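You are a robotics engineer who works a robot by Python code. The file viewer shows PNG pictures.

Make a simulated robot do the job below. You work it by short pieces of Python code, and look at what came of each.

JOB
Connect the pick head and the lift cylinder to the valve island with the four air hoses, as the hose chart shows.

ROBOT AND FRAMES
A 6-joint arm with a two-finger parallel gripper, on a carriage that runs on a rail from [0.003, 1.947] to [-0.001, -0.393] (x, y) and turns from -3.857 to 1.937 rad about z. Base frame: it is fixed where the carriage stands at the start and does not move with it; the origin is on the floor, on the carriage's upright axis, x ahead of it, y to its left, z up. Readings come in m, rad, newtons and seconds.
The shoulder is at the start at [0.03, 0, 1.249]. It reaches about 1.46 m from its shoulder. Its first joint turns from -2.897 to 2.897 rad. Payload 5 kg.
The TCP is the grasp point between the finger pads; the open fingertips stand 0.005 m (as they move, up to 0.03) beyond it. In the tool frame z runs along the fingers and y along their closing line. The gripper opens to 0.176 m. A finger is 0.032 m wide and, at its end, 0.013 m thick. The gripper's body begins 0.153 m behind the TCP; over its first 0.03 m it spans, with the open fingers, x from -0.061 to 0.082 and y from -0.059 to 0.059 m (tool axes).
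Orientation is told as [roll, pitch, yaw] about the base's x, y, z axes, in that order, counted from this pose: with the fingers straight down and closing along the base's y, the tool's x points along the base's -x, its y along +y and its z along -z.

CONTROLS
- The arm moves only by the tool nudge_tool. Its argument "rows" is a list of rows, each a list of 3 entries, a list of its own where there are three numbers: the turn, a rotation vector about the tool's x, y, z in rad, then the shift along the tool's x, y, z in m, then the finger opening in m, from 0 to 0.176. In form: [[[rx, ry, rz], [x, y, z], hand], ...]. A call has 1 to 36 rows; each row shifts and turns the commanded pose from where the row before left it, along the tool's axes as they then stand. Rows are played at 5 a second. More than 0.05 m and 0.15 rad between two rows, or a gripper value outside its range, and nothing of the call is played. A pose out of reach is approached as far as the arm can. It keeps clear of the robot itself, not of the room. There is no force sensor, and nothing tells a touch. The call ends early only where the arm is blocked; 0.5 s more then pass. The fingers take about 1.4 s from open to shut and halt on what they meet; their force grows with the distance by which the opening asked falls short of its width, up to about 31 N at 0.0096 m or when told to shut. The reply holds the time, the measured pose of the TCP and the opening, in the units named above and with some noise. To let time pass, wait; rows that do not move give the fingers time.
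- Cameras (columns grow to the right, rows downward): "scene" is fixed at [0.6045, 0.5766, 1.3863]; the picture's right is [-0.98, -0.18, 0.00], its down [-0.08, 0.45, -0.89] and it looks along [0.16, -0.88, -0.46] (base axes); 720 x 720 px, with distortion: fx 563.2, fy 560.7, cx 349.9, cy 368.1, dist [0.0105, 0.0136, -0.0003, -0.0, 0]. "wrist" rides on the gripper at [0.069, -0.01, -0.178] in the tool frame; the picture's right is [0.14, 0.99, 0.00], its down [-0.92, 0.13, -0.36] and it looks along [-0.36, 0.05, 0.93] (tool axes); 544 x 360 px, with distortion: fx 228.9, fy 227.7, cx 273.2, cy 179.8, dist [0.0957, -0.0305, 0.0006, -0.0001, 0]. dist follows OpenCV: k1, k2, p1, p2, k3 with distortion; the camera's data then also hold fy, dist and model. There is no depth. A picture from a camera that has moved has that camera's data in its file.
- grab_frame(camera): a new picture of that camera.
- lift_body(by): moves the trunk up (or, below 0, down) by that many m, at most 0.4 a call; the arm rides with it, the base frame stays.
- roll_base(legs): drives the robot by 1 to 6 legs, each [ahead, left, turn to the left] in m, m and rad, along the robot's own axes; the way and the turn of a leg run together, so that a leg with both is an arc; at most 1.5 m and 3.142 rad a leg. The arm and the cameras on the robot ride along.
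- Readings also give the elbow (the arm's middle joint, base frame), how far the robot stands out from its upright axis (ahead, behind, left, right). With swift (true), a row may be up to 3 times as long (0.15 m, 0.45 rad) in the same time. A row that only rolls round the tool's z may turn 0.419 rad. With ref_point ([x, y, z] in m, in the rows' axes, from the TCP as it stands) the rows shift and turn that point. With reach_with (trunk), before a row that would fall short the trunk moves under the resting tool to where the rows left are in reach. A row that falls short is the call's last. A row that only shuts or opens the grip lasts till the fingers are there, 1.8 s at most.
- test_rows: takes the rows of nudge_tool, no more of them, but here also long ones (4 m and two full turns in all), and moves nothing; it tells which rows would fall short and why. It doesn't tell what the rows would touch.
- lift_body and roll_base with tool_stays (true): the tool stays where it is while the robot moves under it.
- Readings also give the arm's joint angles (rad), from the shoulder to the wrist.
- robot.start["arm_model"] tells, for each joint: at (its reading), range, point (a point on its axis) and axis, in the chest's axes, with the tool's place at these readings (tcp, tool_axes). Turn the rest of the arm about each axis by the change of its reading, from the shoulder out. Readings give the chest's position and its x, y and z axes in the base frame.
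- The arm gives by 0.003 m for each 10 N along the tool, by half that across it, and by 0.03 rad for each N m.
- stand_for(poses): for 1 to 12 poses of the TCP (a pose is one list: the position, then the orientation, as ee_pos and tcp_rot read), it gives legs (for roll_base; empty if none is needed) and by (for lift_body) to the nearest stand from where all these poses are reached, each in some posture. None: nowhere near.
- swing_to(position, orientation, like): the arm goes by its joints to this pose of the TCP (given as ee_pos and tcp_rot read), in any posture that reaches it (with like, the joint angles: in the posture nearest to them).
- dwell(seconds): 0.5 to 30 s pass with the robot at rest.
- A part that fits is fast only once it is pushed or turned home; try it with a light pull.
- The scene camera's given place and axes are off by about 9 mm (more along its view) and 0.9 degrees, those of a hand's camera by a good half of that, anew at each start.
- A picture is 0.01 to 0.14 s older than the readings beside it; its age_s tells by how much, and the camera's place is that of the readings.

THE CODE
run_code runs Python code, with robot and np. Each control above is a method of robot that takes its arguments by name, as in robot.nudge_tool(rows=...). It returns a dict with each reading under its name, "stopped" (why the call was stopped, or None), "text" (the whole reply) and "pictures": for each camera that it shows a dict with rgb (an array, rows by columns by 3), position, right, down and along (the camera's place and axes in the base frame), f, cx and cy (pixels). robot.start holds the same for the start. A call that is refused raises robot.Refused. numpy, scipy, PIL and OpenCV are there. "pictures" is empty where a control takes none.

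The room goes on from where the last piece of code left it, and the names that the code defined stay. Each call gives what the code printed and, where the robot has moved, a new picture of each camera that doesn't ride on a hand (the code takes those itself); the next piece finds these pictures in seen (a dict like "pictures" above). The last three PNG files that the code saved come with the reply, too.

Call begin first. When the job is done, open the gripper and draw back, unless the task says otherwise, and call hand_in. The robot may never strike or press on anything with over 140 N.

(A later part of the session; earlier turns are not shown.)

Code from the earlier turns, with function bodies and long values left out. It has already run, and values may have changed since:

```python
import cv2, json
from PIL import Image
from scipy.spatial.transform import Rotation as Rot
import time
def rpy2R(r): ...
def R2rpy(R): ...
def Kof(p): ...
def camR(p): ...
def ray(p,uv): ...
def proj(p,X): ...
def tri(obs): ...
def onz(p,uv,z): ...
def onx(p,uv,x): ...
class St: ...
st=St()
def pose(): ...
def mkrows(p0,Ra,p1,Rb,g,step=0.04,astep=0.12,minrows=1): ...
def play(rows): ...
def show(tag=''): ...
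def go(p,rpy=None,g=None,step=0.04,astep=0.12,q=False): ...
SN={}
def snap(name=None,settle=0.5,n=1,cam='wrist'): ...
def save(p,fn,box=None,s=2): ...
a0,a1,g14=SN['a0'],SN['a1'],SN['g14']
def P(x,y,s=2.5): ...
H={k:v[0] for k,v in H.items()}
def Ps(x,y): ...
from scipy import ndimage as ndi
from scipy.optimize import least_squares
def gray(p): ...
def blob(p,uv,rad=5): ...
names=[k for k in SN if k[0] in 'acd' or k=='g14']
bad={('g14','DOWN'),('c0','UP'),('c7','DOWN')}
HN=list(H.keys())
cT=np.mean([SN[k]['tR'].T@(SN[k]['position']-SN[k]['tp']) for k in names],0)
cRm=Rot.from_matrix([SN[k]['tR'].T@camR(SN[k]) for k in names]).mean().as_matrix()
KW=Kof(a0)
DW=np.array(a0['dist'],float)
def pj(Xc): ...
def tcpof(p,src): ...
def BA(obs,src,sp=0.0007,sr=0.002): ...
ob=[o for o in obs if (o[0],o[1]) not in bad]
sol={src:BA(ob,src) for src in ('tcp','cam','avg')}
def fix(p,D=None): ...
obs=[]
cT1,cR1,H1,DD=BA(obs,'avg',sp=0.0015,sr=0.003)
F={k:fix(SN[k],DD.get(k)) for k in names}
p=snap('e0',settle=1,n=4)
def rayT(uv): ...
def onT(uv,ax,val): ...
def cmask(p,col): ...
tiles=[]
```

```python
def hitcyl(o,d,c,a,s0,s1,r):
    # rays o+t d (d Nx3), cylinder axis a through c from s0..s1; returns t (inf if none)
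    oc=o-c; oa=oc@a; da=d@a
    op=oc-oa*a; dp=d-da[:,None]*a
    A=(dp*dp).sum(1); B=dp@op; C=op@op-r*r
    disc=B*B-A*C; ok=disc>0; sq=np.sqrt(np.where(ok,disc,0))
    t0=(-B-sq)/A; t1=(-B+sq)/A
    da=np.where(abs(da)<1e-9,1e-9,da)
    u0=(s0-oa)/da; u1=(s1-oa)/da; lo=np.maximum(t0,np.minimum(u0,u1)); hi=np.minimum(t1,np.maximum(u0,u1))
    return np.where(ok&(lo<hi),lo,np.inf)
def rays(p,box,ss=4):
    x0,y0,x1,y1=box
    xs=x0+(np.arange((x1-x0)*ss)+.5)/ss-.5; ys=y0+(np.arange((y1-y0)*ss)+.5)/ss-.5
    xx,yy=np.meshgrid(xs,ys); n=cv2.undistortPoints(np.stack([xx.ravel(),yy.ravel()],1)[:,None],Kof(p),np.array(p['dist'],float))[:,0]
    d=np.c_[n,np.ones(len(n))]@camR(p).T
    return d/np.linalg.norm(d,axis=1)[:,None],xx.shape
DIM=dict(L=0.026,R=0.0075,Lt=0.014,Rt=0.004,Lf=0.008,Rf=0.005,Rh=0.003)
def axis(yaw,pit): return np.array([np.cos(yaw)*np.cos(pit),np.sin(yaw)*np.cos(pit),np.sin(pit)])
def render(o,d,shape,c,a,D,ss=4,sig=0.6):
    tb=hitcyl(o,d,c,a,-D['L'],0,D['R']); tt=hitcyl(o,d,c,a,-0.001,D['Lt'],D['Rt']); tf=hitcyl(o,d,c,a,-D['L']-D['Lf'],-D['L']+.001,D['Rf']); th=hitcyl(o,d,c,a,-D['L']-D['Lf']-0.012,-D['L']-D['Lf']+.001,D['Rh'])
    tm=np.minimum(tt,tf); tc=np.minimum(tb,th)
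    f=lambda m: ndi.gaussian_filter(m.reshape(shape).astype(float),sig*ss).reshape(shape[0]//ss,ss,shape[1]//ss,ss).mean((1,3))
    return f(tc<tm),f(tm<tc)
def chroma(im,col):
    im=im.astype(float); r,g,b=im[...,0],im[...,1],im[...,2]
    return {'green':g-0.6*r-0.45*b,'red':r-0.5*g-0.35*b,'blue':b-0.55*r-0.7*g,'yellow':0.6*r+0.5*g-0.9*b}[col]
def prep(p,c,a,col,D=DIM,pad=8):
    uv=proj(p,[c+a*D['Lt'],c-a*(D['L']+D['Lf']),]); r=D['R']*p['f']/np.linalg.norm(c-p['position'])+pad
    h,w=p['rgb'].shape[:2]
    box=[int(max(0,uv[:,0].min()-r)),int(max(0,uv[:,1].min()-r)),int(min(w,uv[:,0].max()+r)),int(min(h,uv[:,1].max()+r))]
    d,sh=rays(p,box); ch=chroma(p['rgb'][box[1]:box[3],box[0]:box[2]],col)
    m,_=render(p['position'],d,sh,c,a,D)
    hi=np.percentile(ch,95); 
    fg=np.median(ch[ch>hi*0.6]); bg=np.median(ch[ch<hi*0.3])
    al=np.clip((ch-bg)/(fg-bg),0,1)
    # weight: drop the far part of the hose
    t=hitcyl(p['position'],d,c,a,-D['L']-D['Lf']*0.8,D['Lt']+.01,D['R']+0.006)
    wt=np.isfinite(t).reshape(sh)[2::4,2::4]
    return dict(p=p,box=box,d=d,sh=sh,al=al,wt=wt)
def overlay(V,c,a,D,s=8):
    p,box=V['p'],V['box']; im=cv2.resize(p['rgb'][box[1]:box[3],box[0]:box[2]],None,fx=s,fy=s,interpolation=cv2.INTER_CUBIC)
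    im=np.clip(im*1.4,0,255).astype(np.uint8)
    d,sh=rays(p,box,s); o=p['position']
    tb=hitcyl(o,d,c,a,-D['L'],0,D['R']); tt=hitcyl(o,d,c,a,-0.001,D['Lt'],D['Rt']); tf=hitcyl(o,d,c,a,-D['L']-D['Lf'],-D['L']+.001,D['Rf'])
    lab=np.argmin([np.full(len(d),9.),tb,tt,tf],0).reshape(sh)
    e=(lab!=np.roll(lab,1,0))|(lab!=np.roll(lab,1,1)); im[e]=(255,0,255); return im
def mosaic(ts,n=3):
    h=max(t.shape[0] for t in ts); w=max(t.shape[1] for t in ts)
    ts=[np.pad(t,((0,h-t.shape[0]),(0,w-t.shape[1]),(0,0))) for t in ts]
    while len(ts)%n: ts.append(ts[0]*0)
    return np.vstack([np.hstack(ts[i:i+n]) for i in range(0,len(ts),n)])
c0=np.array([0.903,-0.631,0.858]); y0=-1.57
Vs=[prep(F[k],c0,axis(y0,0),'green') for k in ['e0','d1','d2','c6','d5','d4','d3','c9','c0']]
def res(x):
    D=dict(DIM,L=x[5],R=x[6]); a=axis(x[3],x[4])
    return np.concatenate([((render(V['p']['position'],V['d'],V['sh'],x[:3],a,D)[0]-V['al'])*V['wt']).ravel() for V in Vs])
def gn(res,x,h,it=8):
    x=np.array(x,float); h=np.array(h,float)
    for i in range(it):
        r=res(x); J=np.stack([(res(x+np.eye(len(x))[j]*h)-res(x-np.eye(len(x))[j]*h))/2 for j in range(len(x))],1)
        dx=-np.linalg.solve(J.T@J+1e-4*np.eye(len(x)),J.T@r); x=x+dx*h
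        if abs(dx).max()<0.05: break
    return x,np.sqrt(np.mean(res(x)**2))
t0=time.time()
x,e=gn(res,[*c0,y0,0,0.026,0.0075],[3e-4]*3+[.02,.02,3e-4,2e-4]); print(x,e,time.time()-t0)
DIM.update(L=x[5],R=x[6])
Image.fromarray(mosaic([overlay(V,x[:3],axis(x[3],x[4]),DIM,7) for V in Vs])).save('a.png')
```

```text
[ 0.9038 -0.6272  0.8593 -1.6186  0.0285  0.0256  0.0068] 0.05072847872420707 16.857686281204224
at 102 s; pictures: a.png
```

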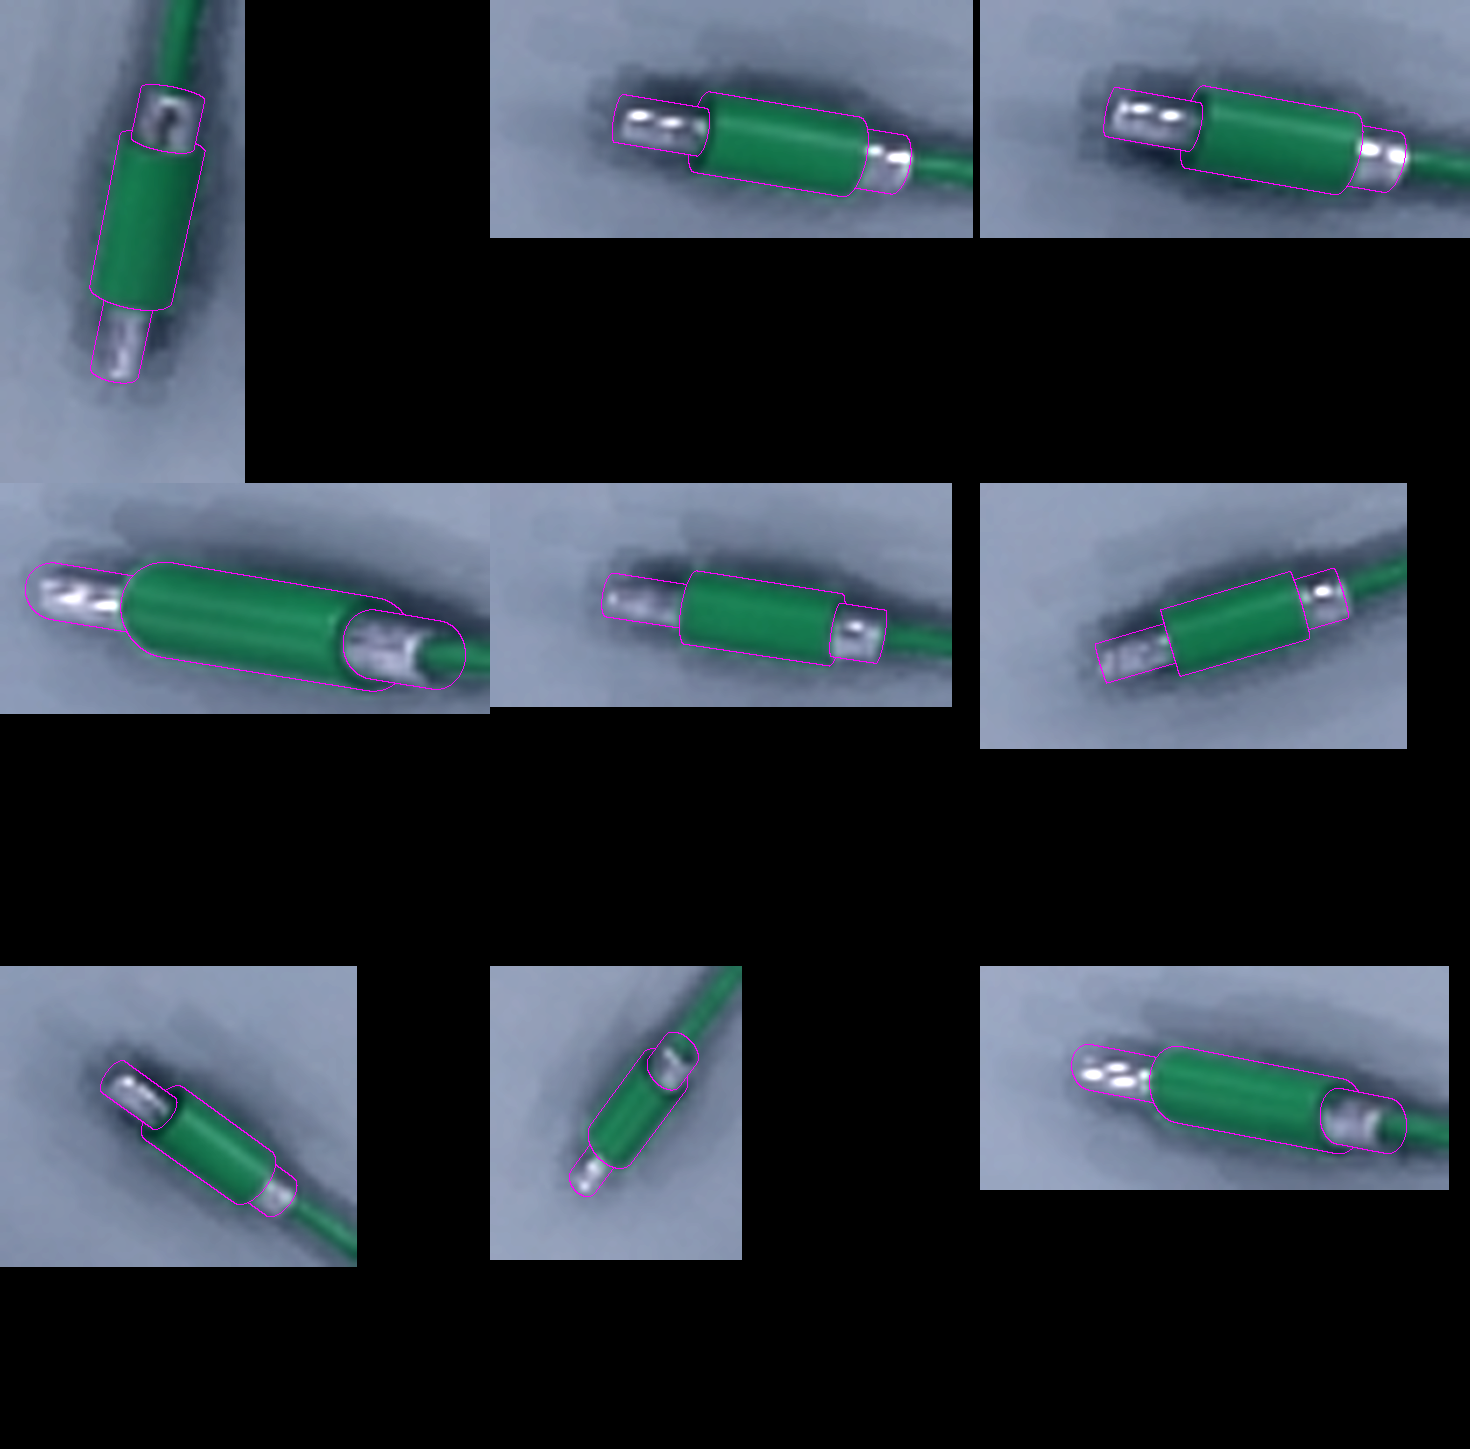

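```python
DIM.update(L=0.0258,R=0.0069,Rt=0.0037,Lf=0.008,Rf=0.0047)
ZP=0.859
def bodycent(p,uv,col,rad):
    ch=chroma(p['rgb'],col); x,y=int(round(uv[0])),int(round(uv[1])); W=int(rad)
    if x<W or y<W or x>=ch.shape[1]-W or y>=ch.shape[0]-W: return None
    w=ch[y-W:y+W+1,x-W:x+W+1]; return w
def fitplug(ps,c,yaw,col,free=(0,1,3),z=ZP,pit=0.0,it=8,rounds=2):
    x0=np.array([c[0],c[1],z,yaw,pit]); hs=np.array([4e-4,4e-4,4e-4,.03,.03]); free=list(free)
    for rd in range(rounds):
        Vs=[prep(p,x0[:3],axis(*x0[3:]),col) for p in ps]
        def res(xx):
            x=x0.copy(); x[free]=xx; a=axis(x[3],x[4])
            return np.concatenate([((render(V['p']['position'],V['d'],V['sh'],x[:3],a,DIM)[0]-V['al'])*V['wt']).ravel() for V in Vs])
        xx,e=gn(res,x0[free],hs[free],it); x0[free]=xx
    return x0,e,Vs
def guess(p,tip,back):
    A=onz(p,tip,ZP);B=onz(p,back,ZP); a=(A-B)/np.linalg.norm(A-B); return (A+B)/2+a*0.01,np.arctan2(a[1],a[0])
G={'gF':('green',None,['e0','d1','d2']),
 'yF':('yellow',('d0',(136,94),(175,107)),['d0','d3','d4','c9']),
 'rF':('red',('d0',(245,52),(287,42)),['d0','d3','e0','c9']),
 'bF':('blue',('d0',(282,97),(321,99)),['d0','d3','e0','c9']),
 'gN':('green',('d8',(370,171),(330,165)),['d7','d8','d9','d10']),
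 'yN':('yellow',('d8',(253,123),(211,109)),['d7','d8','d9','d10']),
 'rN':('red',('d11',(357,69),(317,75)),['d6','d9','d11','c7']),
 'bN':('blue',None,['c7'])}
PL={}; tiles=[]
for k,(col,g,vs) in G.items():
    if k=='gF': c,yw=np.array([.9038,-.6272,ZP]),-1.62
    elif k=='bN': c,yw=guess(F['c7'],(427,347),(420,329))
    else: c,yw=guess(F[g[0]],g[1],g[2])
    x,e,Vs=fitplug([F[v] for v in vs],c,yw,col,free=(0,1,3) if k=='bN' else (0,1,2,3),it=6); PL[k]=x; print(k,x,e)
    tiles.append(overlay(Vs[0],x[:3],axis(*x[3:]),DIM,5))
Image.fromarray(mosaic(tiles,4)).save('a.png')
```

```text
gF [ 0.904  -0.6271  0.8593 -1.6011  0.    ] 0.05409200452362009
yF [ 0.7689 -0.7573  0.8594 -1.7468  0.    ] 0.047260094745160165
rF [ 0.6964 -0.6313  0.86   -1.1672  0.    ] 0.07237817511737615
bF [ 0.7394 -0.5813  0.859  -1.5071  0.    ] 0.06682302831988798
gN [0.9289 0.0328 0.8579 1.5432 0.    ] 0.05080576173173343
yN [ 0.891  -0.109   0.8581  1.3844  0.    ] 0.03888670257125436
rN [0.6813 0.0069 0.858  1.8516 0.    ] 0.0937147090458507
bN [0.6107 0.0592 0.859  1.7691 0.    ] 0.07674158149253235
at 102 s; pictures: a.png
```

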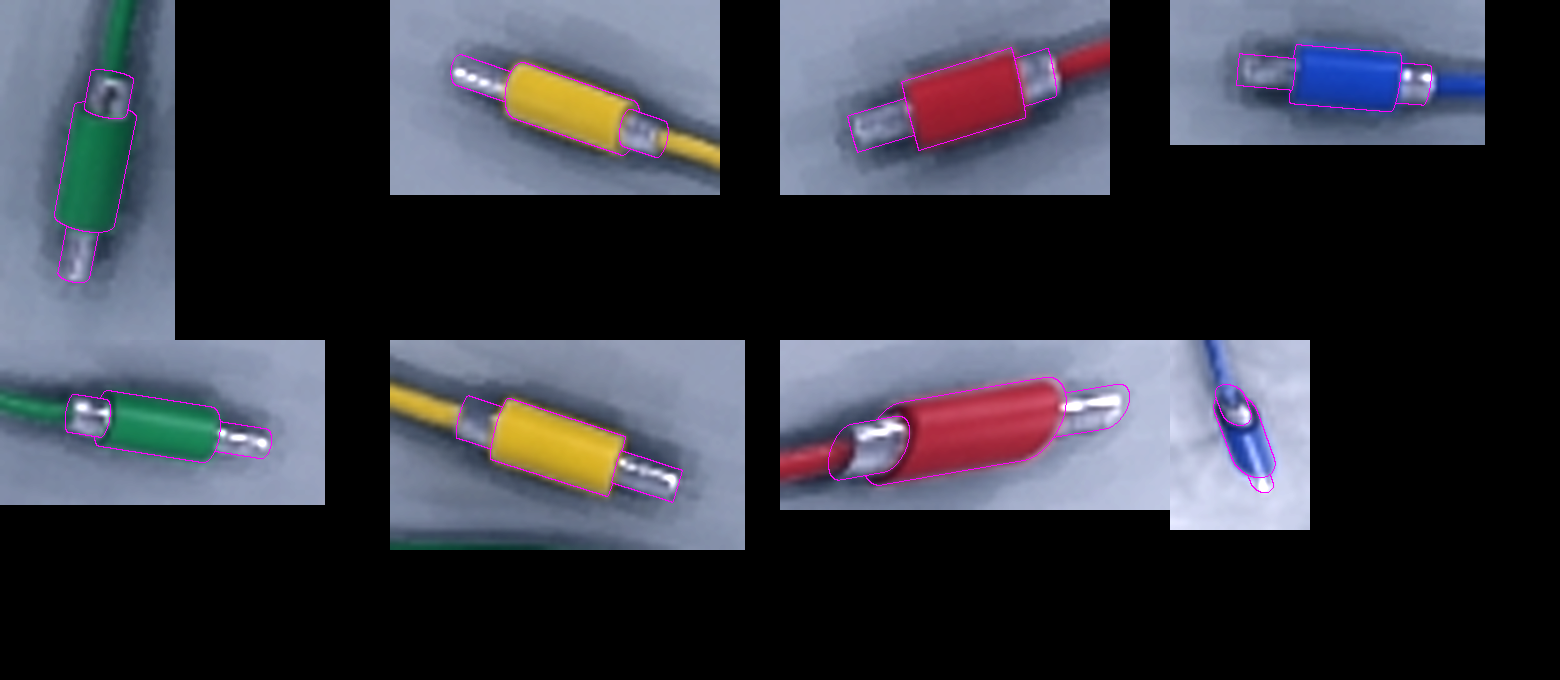

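```python
go([0.8,-0.55,1.05],[0,0,-1.0],q=True); go([0.62,-0.35,1.12],[0,0,0],q=True)
SB=snap('sbase',cam='scene',n=8)
so=[]
for h,uv in [('UP',(163.3,456.3)),('DOWN',(185,429.7)),('1',(231.3,371.3)),('2',(239,361.3)),('3',(246.3,352)),('4',(253,343.3)),('VAC',(281,309)),('BLOW',(289,299))]:
    g=gray(SB); x,y=int(round(uv[0])),int(round(uv[1])); R_=4 if h in('UP','DOWN') else 3
    w=g[y-R_:y+R_+1,x-R_:x+R_+1]; bg=np.percentile(w,70); wt=np.clip(bg-w-0.2*(bg-w.min()),0,None); yy,xx=np.mgrid[-R_:R_+1,-R_:R_+1]
    c=np.array([x+(wt*xx).sum()/wt.sum(),y+(wt*yy).sum()/wt.sum()]); so.append((h,H1[h],c)); print(h,c)
def scam(x):
    q=dict(SB); R=camR(SB)@Rot.from_rotvec(x[3:6]).as_matrix(); q['position']=SB['position']+x[:3]; q['right'],q['down'],q['along']=R.T; return q
def r1(x): return np.r_[np.concatenate([proj(scam(x),X)[0]-c for h,X,c in so])/0.3,x[:3]/0.009,x[3:]/0.015]
xs=least_squares(r1,np.zeros(6),x_scale=1e-3).x; print(xs)
for rd in range(2):
    s2=list(so)
    for k,x in PL.items():
        xx,e,Vs=fitplug([scam(xs)],x[:3],x[3],G[k][0],free=(0,1),z=ZP,it=6)
        mid=lambda x:np.r_[x[:2],ZP]-0.013*axis(x[3],0)
        s2.append((k,mid(x),proj(scam(xs),mid(xx))[0]))
    def r2(x): return np.r_[np.concatenate([proj(scam(x),X)[0]-c for h,X,c in s2])/0.4,x[:3]/0.009,x[3:]/0.015]
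    s=least_squares(r2,xs,x_scale=1e-3); xs=s.x; print(xs,(s.fun[:-6]*.4).reshape(-1,2).T)
def sfix(p):
    q=scam(xs); q['rgb']=p['rgb']; q['tp'],q['tR']=p['tp'],p['tR']; return q
go([0.78,0.0,0.93],[0,0,0],g=0.014); s=sfix(snap('s1',cam='scene',n=4,settle=1)); w=fix(snap('f14',n=4)); show()
tp,tR=w['tp'],w['tR']
im=s['rgb']; uv=proj(s,tp)[0]; b=[int(uv[0])-50,int(uv[1])-50,int(uv[0])+50,int(uv[1])+50]
im=cv2.resize(im[b[1]:b[3],b[0]:b[2]],None,fx=10,fy=10,interpolation=cv2.INTER_CUBIC)
for z in (0.015,0.02,0.025,0.03):
    for xx in (-0.016,0.016):
        for yy in (0.007,0.02):
            u=(proj(s,tp+tR@[xx,yy,z])[0]-b[:2]+.5)*10; cv2.circle(im,(int(u[0]),int(u[1])),3,(255,0,0) if yy<.01 else (255,255,0),-1)
Image.fromarray(im).save('a.png')
```

```text
UP [162.8527 455.8356]
DOWN [184.4276 429.0261]
1 [230.7163 370.6691]
2 [238.6584 360.9103]
3 [245.82   351.6589]
4 [252.8297 343.077 ]
VAC [280.1361 308.4169]
BLOW [288.8233 298.1046]
[-0.0025  0.0095 -0.0002 -0.0033  0.0023 -0.0024]
[ 0.0043  0.0059 -0.0004 -0.0041  0.0069 -0.0088] [[-0.2683 -0.1299  0.1846  0.0845  0.1309 -0.0253  0.3524 -0.2007 -0.0183  0.105  -0.1861  0.0646 -0.2054  0.1714  0.3146 -0.2199]
 [ 0.4431  0.0722 -0.1834 -0.2607 -0.0588 -0.1889 -0.2916 -0.2725 -0.2093  0.1004  0.6922  0.1874  0.2606  0.1536  0.8306 -1.2469]]
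[ 0.0044  0.006  -0.0004 -0.0041  0.0071 -0.009 ] [[-0.2644 -0.1275  0.183   0.0821  0.1277 -0.0292  0.3453 -0.2088 -0.0303  0.1032 -0.1819  0.0811 -0.1838  0.1659  0.3032 -0.22  ]
 [ 0.4267  0.0601 -0.1855 -0.2608 -0.0573 -0.1857 -0.2814 -0.2601 -0.0929  0.0986  0.6479  0.0922  0.2176  0.1661  0.8511 -1.2094]]
 t 108.8 [0.7794, -0.0012, 0.9303] [-0.007, 0.008, -0.001] gap 0.0141 q [-0.412, 0.873, 0.0, 1.691, -0.007, 0.59, 0.417]
 t 110.3 [0.7793, -0.0009, 0.9298] [0.004, 0.003, 0.0] gap 0.0141 q [-0.408, 0.867, 0.0, 1.702, 0.005, 0.572, 0.405]
at 110 s; pictures: scene, a.png
```

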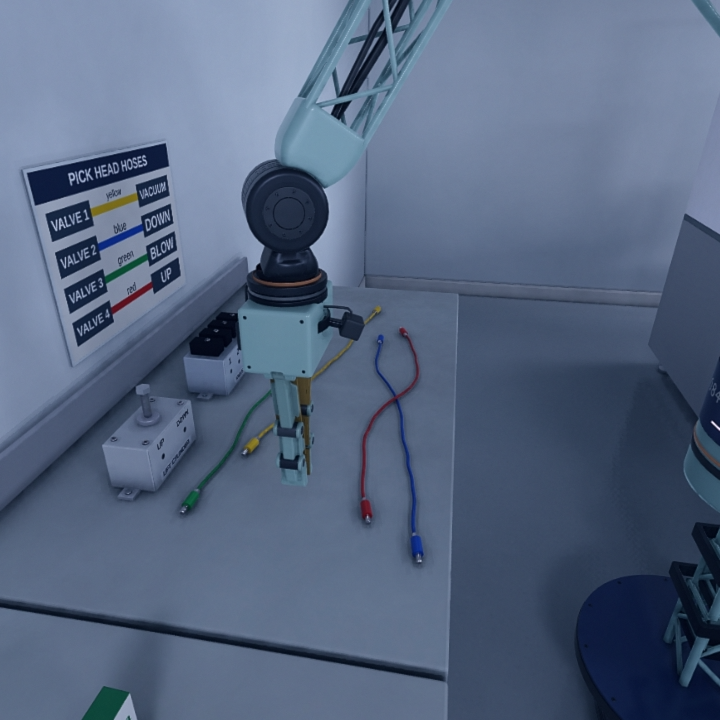

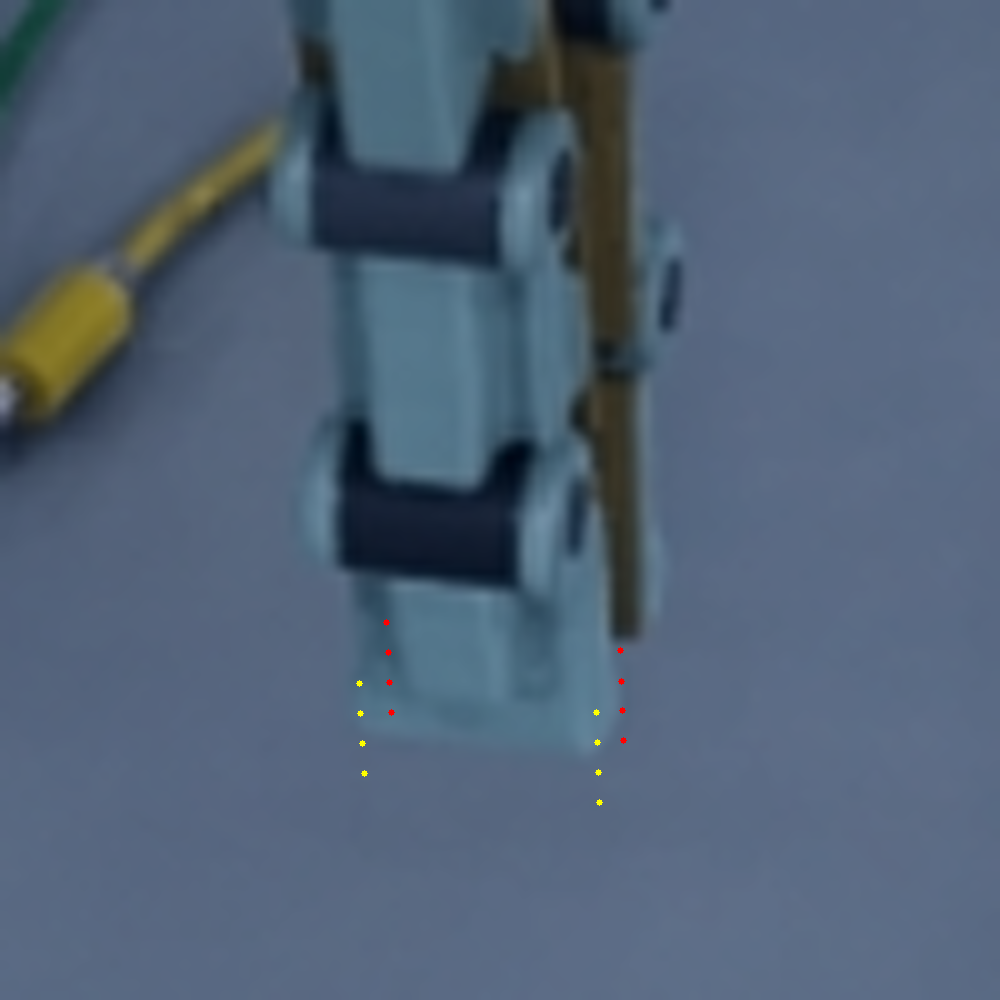

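```python
def mv(dp=(0,0,0),drot=(0,0,0),g=None,step=0.02,astep=0.1,minrows=1,q=True):
    p0,Ra=pose()
    if g is not None: st.grip=g
    ok=play(mkrows(p0,Ra,p0+np.array(dp,float),Rot.from_rotvec(drot).as_matrix()@Ra,st.grip,step,astep,minrows))
    if not q: show()
    return ok
def look(name=None,n=3,settle=0.8): 
    p=fix(snap(name,settle=settle,n=n)); st.w=p; return p
def mvto(w,pos,R,**k):
    return mv(np.array(pos)-w['tp'],Rot.from_matrix(R@w['tR'].T).as_rotvec(),**k)
OFF=0.0215
def grasp_pose(x,z): 
    a=axis(x[3],0); p=x[:3]-a*OFF; p[2]=z; return p,rpy2R([0,0,x[3]])
def hover(k,z,g=0.036,fn='a.png'):
    x=PL[k]; col=G[k][0]; p,R=grasp_pose(x,z)
    go(p,R,g=g,step=0.03,q=True); w=look()
    x,e,Vs=fitplug([w],x[:3],x[3],col); PL[k]=x
    print(k,x,'rms',e,'in tool',w['tR'].T@(x[:3]-w['tp']),'dyaw',x[3]-R2rpy(w['tR'])[2],'tp',w['tp'],R2rpy(w['tR']))
    big=cv2.resize(w['rgb'],None,fx=2,fy=2,interpolation=cv2.INTER_CUBIC)
    Image.fromarray(mosaic([big,overlay(Vs[0],x[:3],axis(*x[3:]),DIM,8)],2)[:,:1088+500]).save(fn)
    return w
go([0.78,-0.1,1.0],[0,0,0],q=True); go([0.85,-0.55,1.0],[0,0,-1.6],g=0.036,q=True)
w=hover('gF',0.93); w=hover('gF',0.895,fn='b.png')
```

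```text
gF [ 0.9034 -0.6278  0.859  -1.6102  0.    ] rms 0.05412235018413113 in tool [-0.0218 -0.0018  0.0724] dyaw -0.01582329053515541 tp [ 0.9057 -0.6059  0.9313] [ 0.0006 -0.0008 -1.5944]
gF [ 0.9039 -0.6271  0.859  -1.6077  0.    ] rms 0.06075232918318543 in tool [-0.0218 -0.0006  0.0348] dyaw -0.0003619445482501149 tp [ 0.9051 -0.6054  0.8938] [ 0.004   0.0007 -1.6073]
at 119 s; pictures: scene, a.png, b.png
```

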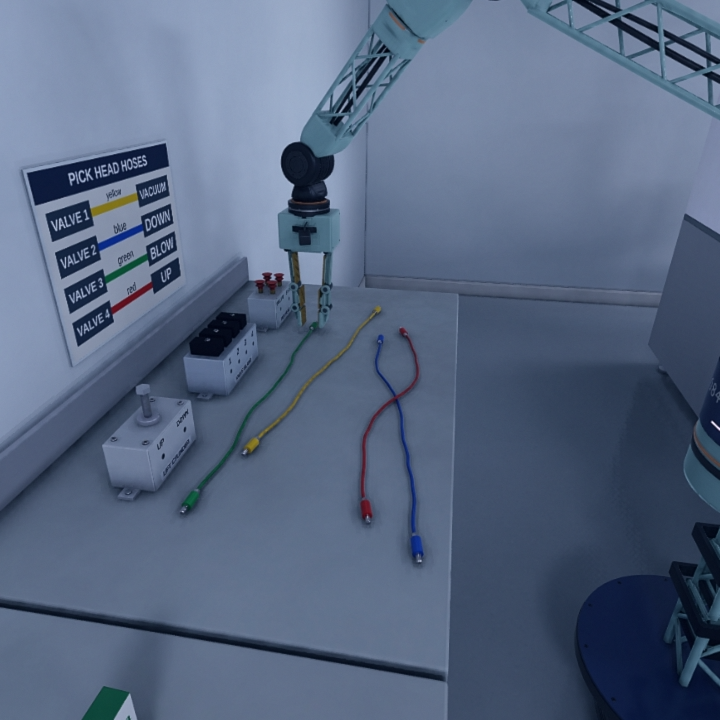

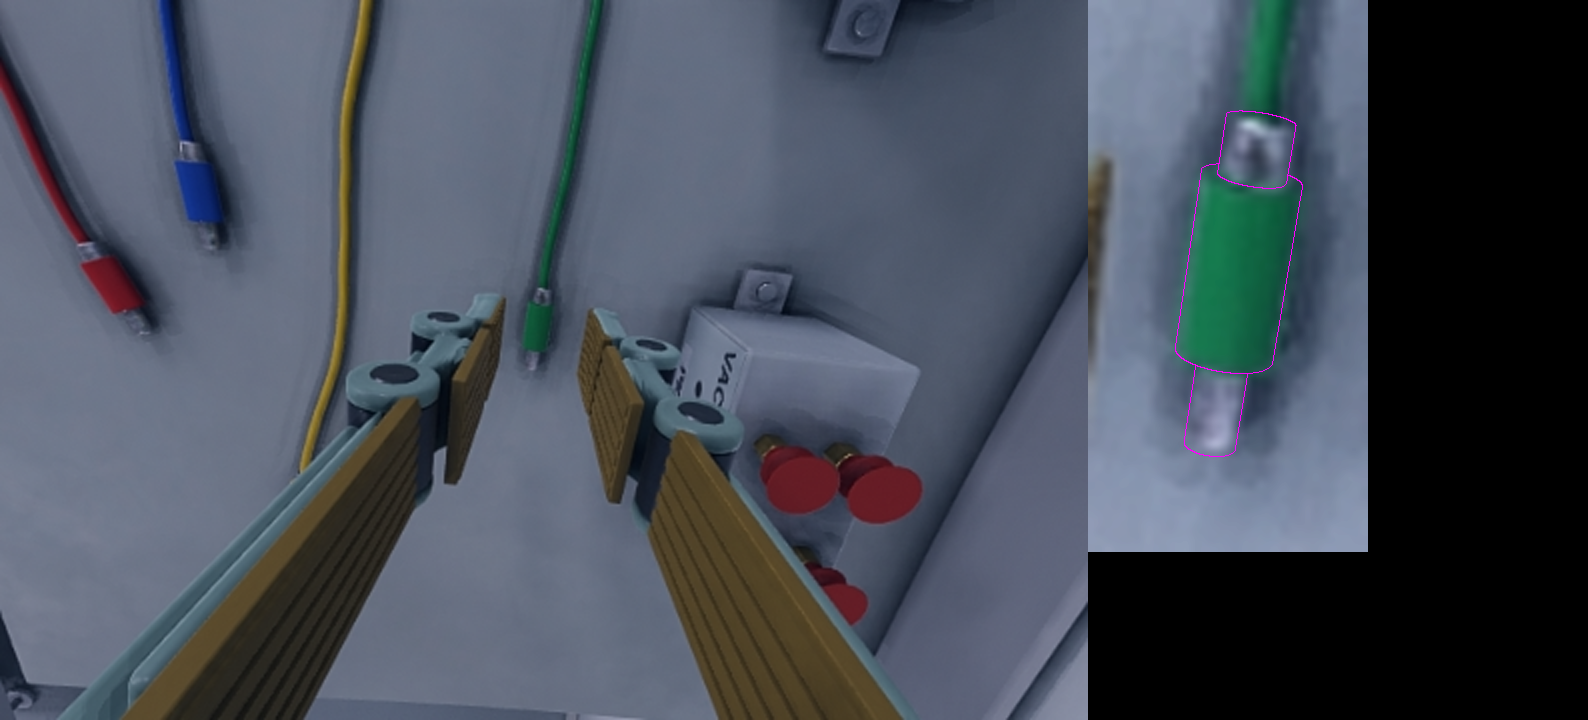

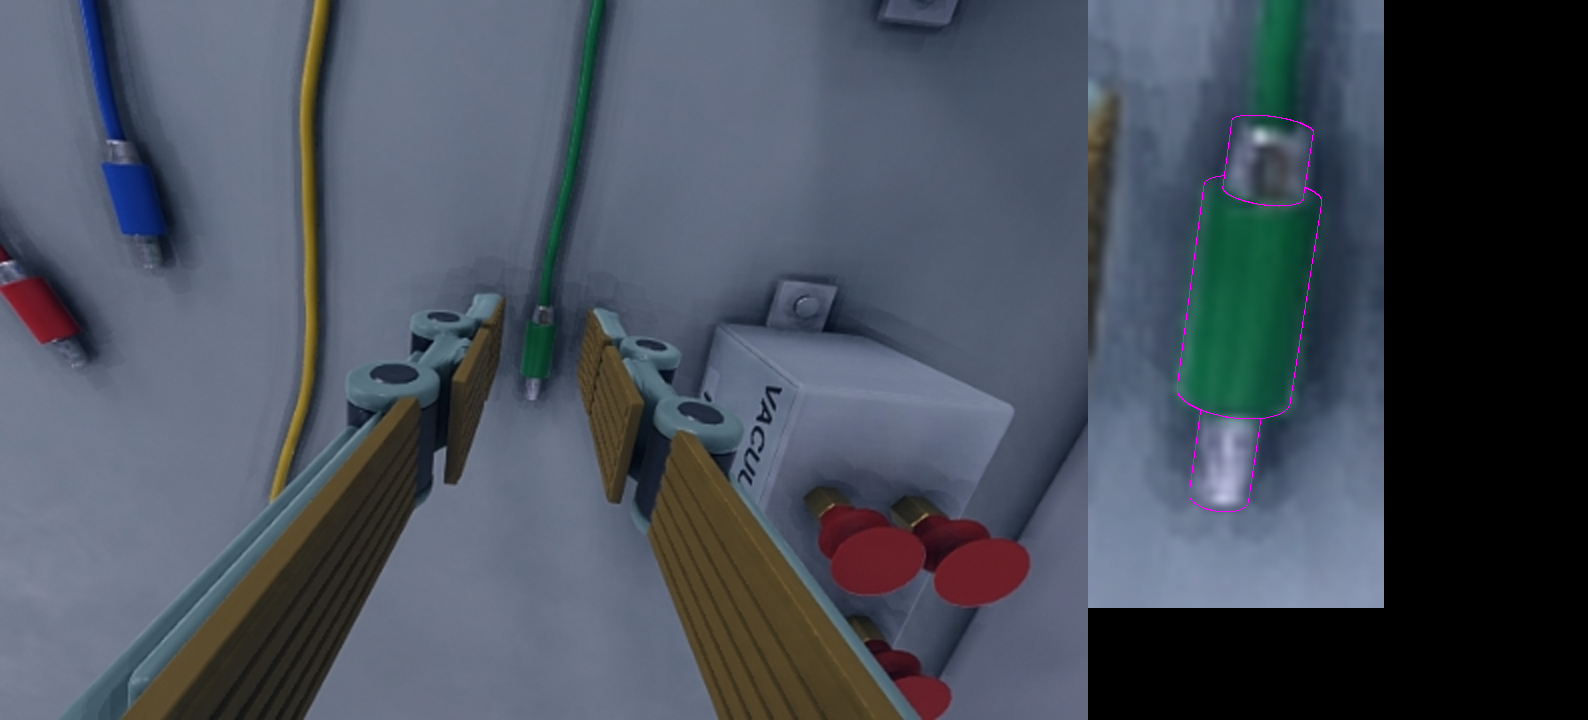

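```python
def toolcam(w):
    q=dict(w); q['position']=cT1.copy(); q['right'],q['down'],q['along']=cR1.T; return q
def descend(k,z=0.878):
    x=PL[k]; p,R=grasp_pose(x,z); mvto(st.w,p,R,g=0.026,step=0.008); w=look()
    x,e,Vs=fitplug([w],x[:3],x[3],G[k][0]); PL[k]=x
    st.pre=w['tR'].T@(x[:3]-w['tp'])
    print(k,x,'rms',e,'in tool',st.pre,'dyaw',x[3]-R2rpy(w['tR'])[2],'tp',w['tp'],R2rpy(w['tR']))
    return w
def crop(w,s=8,box=(235,130,305,230)):
    im=cv2.resize(w['rgb'][box[1]:box[3],box[0]:box[2]],None,fx=s,fy=s,interpolation=cv2.INTER_CUBIC); return np.clip(im*1.4,0,255).astype(np.uint8)
w1=descend('gF')
mv(g=0.0); w2=look(); show()
mv([0,0,0.04],step=0.01); w3=look(); show()
Image.fromarray(np.hstack([crop(w) for w in (w1,w2,w3)])).save('a.png')
```

```text
gF [ 0.9044 -0.6272  0.859  -1.6107  0.    ] rms 0.06185507908662273 in tool [-0.0218 -0.0001  0.0197] dyaw -0.0025403527699012773 tp [ 0.9053 -0.6054  0.8787] [ 0.0027  0.001  -1.6082]
 t 122.3 [0.9052, -0.6057, 0.8766] [-0.002, -0.001, -1.61] gap 0.0139 q [0.309, 1.037, 0.0, 1.405, -0.002, 0.703, 1.304]
 t 124.6 [0.9053, -0.6063, 0.9186] [-0.002, -0.001, -1.61] gap 0.0139 q [0.309, 0.991, 0.0, 1.407, -0.002, 0.745, 1.304]
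at 125 s; pictures: scene, a.png
```

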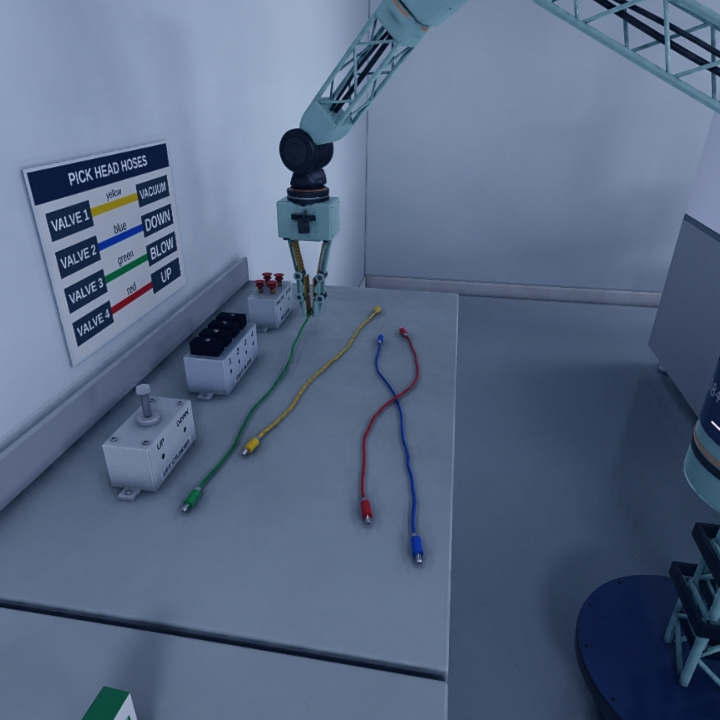

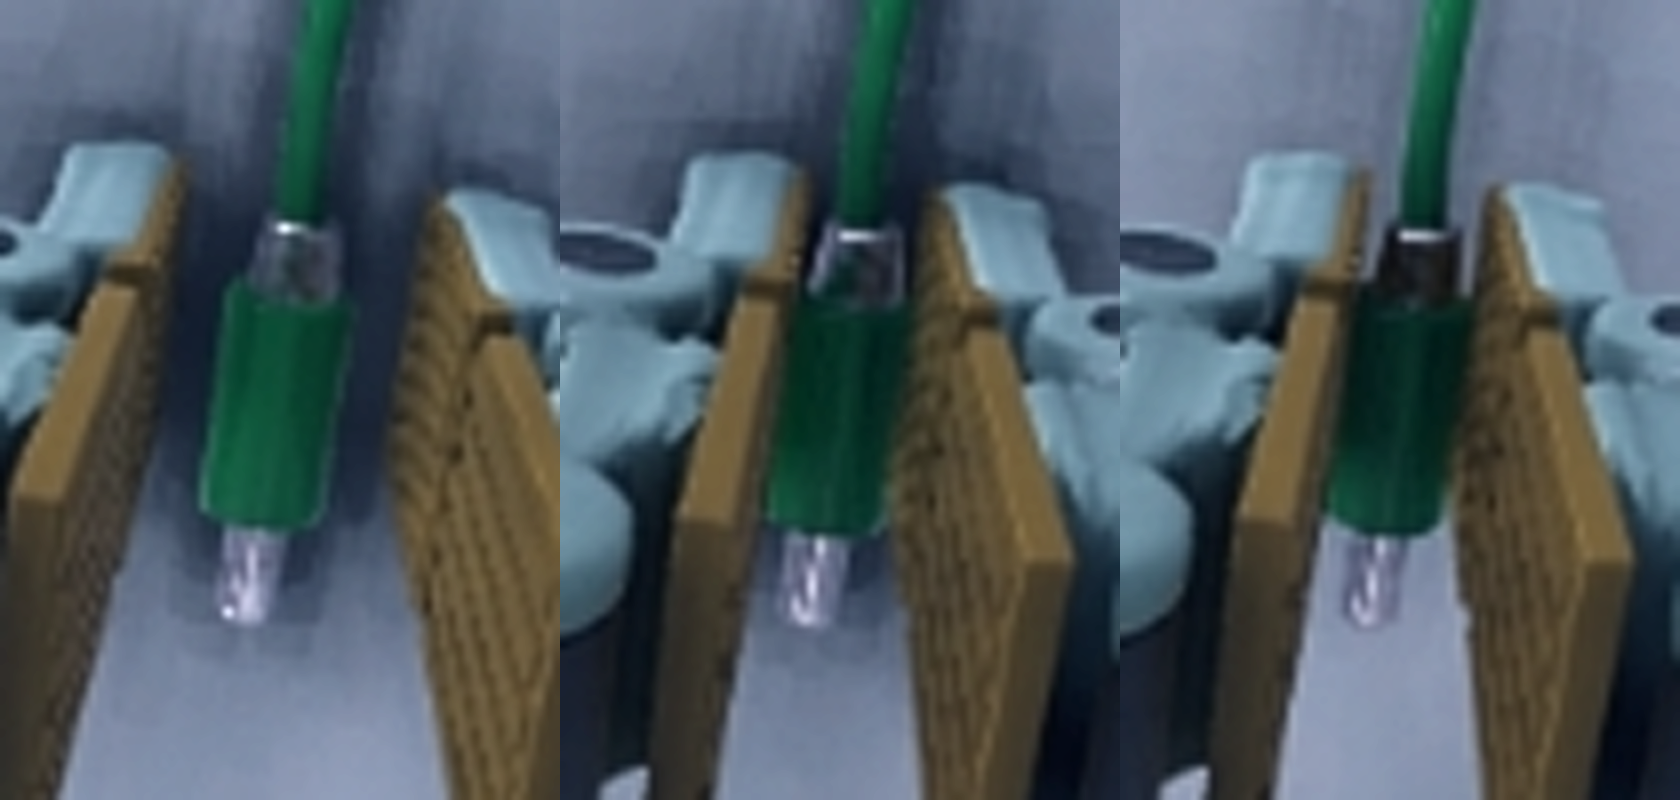

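```python
print(w2['tp'],w2['tR'].T@(PL['gF'][:3]-w2['tp']))
st.inh=np.array([-0.0218,0,0.0187])
def tip_target(h,d): 
    R=rpy2R([0,0,0]); return H1[h]-np.array([d+DIM['Lt'],0,0])-R@st.inh,R
p,R=tip_target('BLOW',0.03)
go([0.905,-0.66,0.92],[0,0,-0.8],step=0.01,astep=0.1,q=True)
go(p,R,step=0.01,astep=0.1,q=True); w=look()
p,R=tip_target('BLOW',0.015); mvto(w,p,R,step=0.005); w=look('i0'); show()
s=sfix(snap(cam='scene',n=6,settle=0))
save(w,'a.png',s=2.5); save(s,'b.png',box=(250,260,340,340),s=10)
```

```text
[ 0.9052 -0.6051  0.8776] [-0.0221  0.0002  0.0186]
 t 131.7 [0.9352, -0.6994, 0.9092] [0.001, -0.003, 0.005] gap 0.0139 q [0.391, 1.077, 0.0, 1.208, 0.002, 0.853, -0.396]
at 132 s; pictures: scene, a.png, b.png
```

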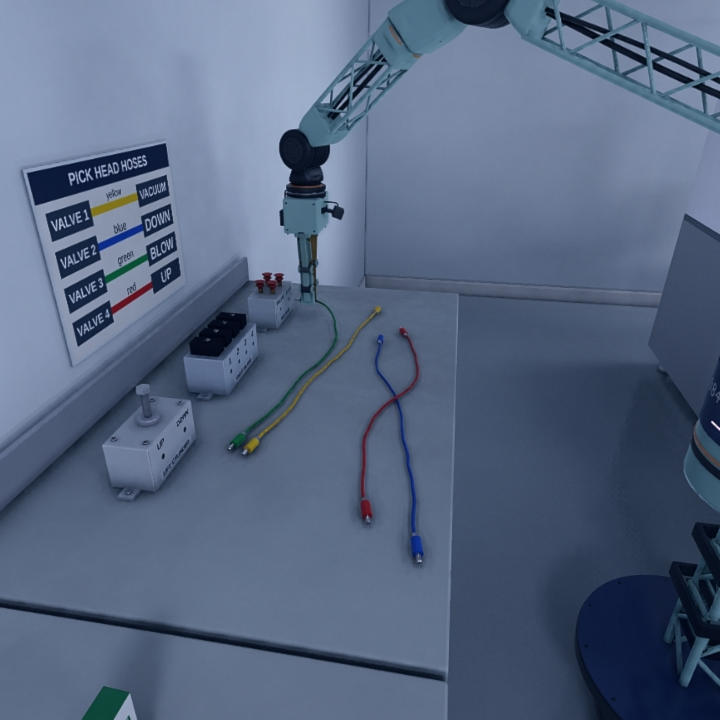

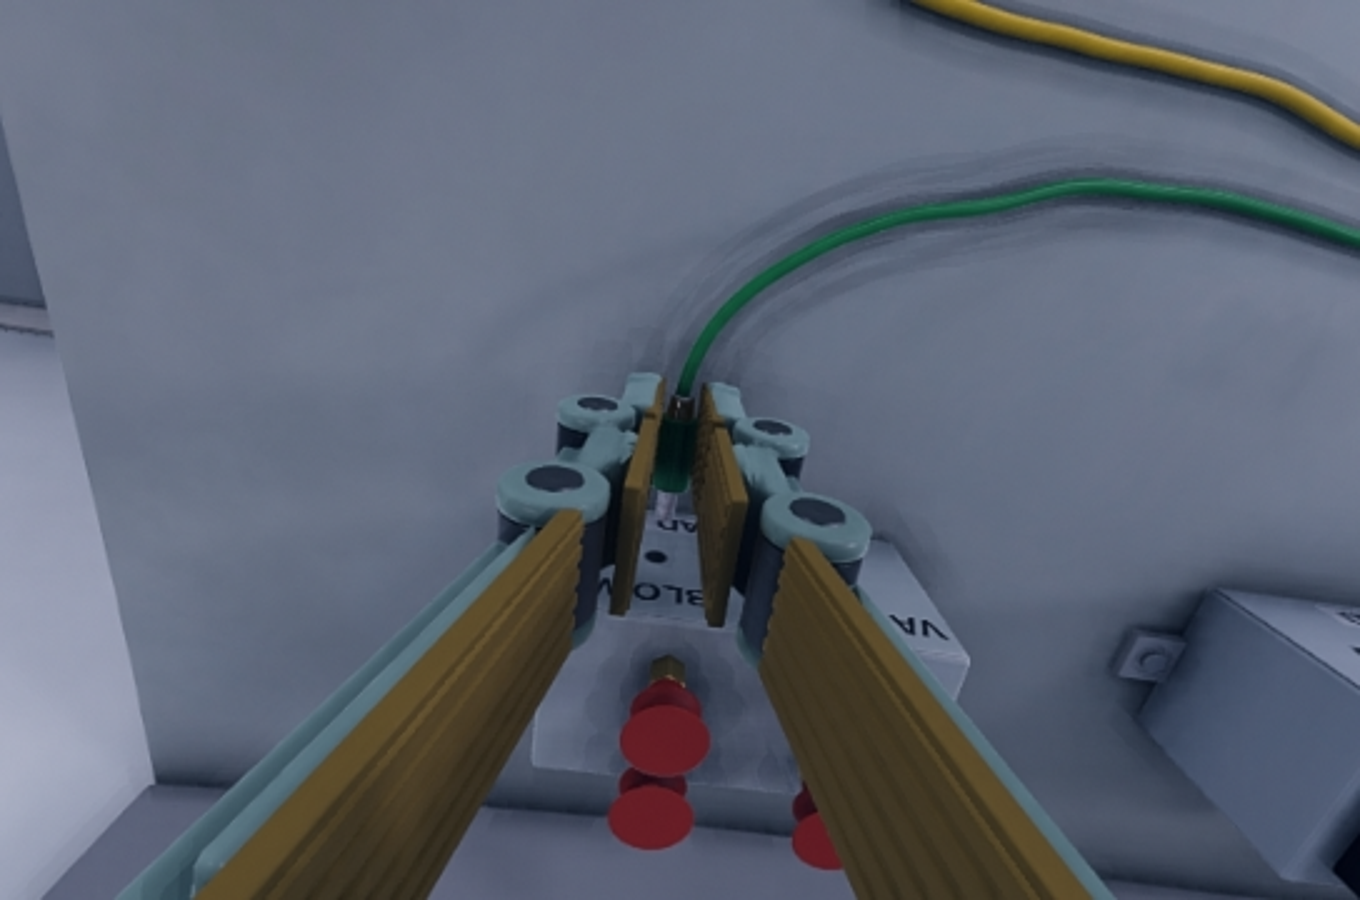

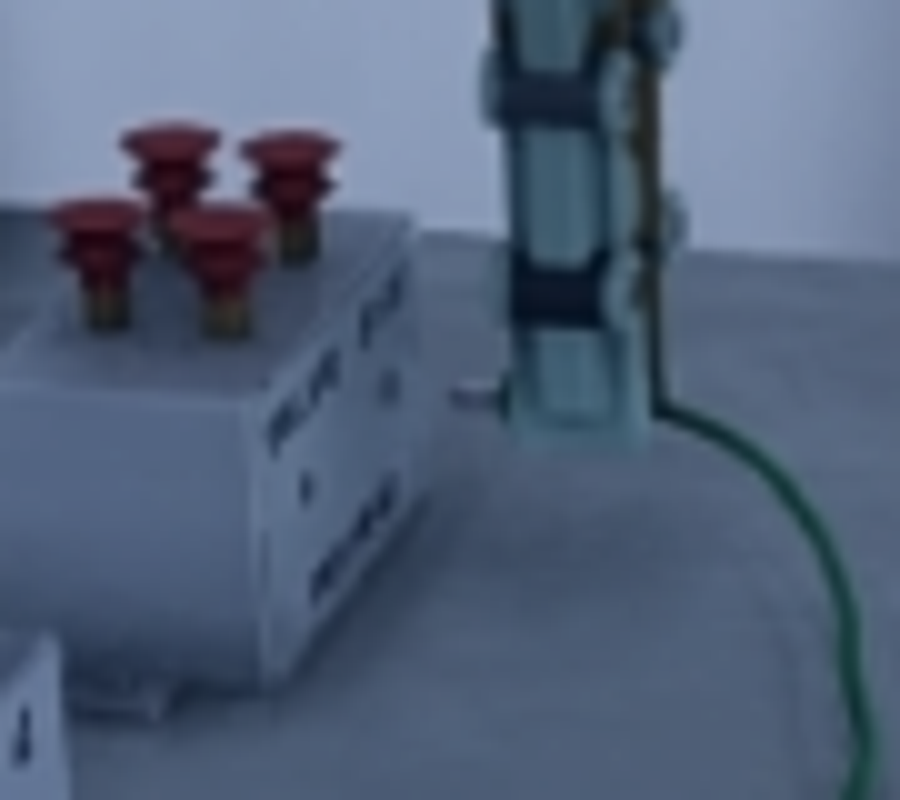

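```python
BL={'head':dict(x=0.987,y=(-0.75,-0.58),refs=['d1','d2']),'valve':dict(x=0.9875,y=(-0.47,-0.26),refs=['c6','c0','c5']),'cyl':dict(x=0.988,y=(-0.15,0.02),refs=['d7','d8'])}
RES=0.00025; Z0,Z1=0.845,0.945
ts=[]
for b,B in BL.items():
    ys=np.arange(B['y'][0],B['y'][1],RES); zs=np.arange(Z0,Z1,RES); Y,Z=np.meshgrid(ys,zs)
    X=np.c_[np.full(Y.size,B['x']),Y.ravel(),Z.ravel()]; acc=[]
    for k in B['refs']:
        p=F[k]; uv=pj((X-p['position'])@camR(p)).reshape(*Y.shape,2).astype(np.float32)
        acc.append(cv2.remap(gray(p).astype(np.float32),uv[...,0],uv[...,1],cv2.INTER_CUBIC))
    B['tex']=np.mean(acc,0); ts.append(np.dstack([np.clip(B['tex']*1.5,0,255).astype(np.uint8)]*3))
Image.fromarray(mosaic(ts,2)).save('a.png')
```

```text
at 132 s; pictures: a.png
```

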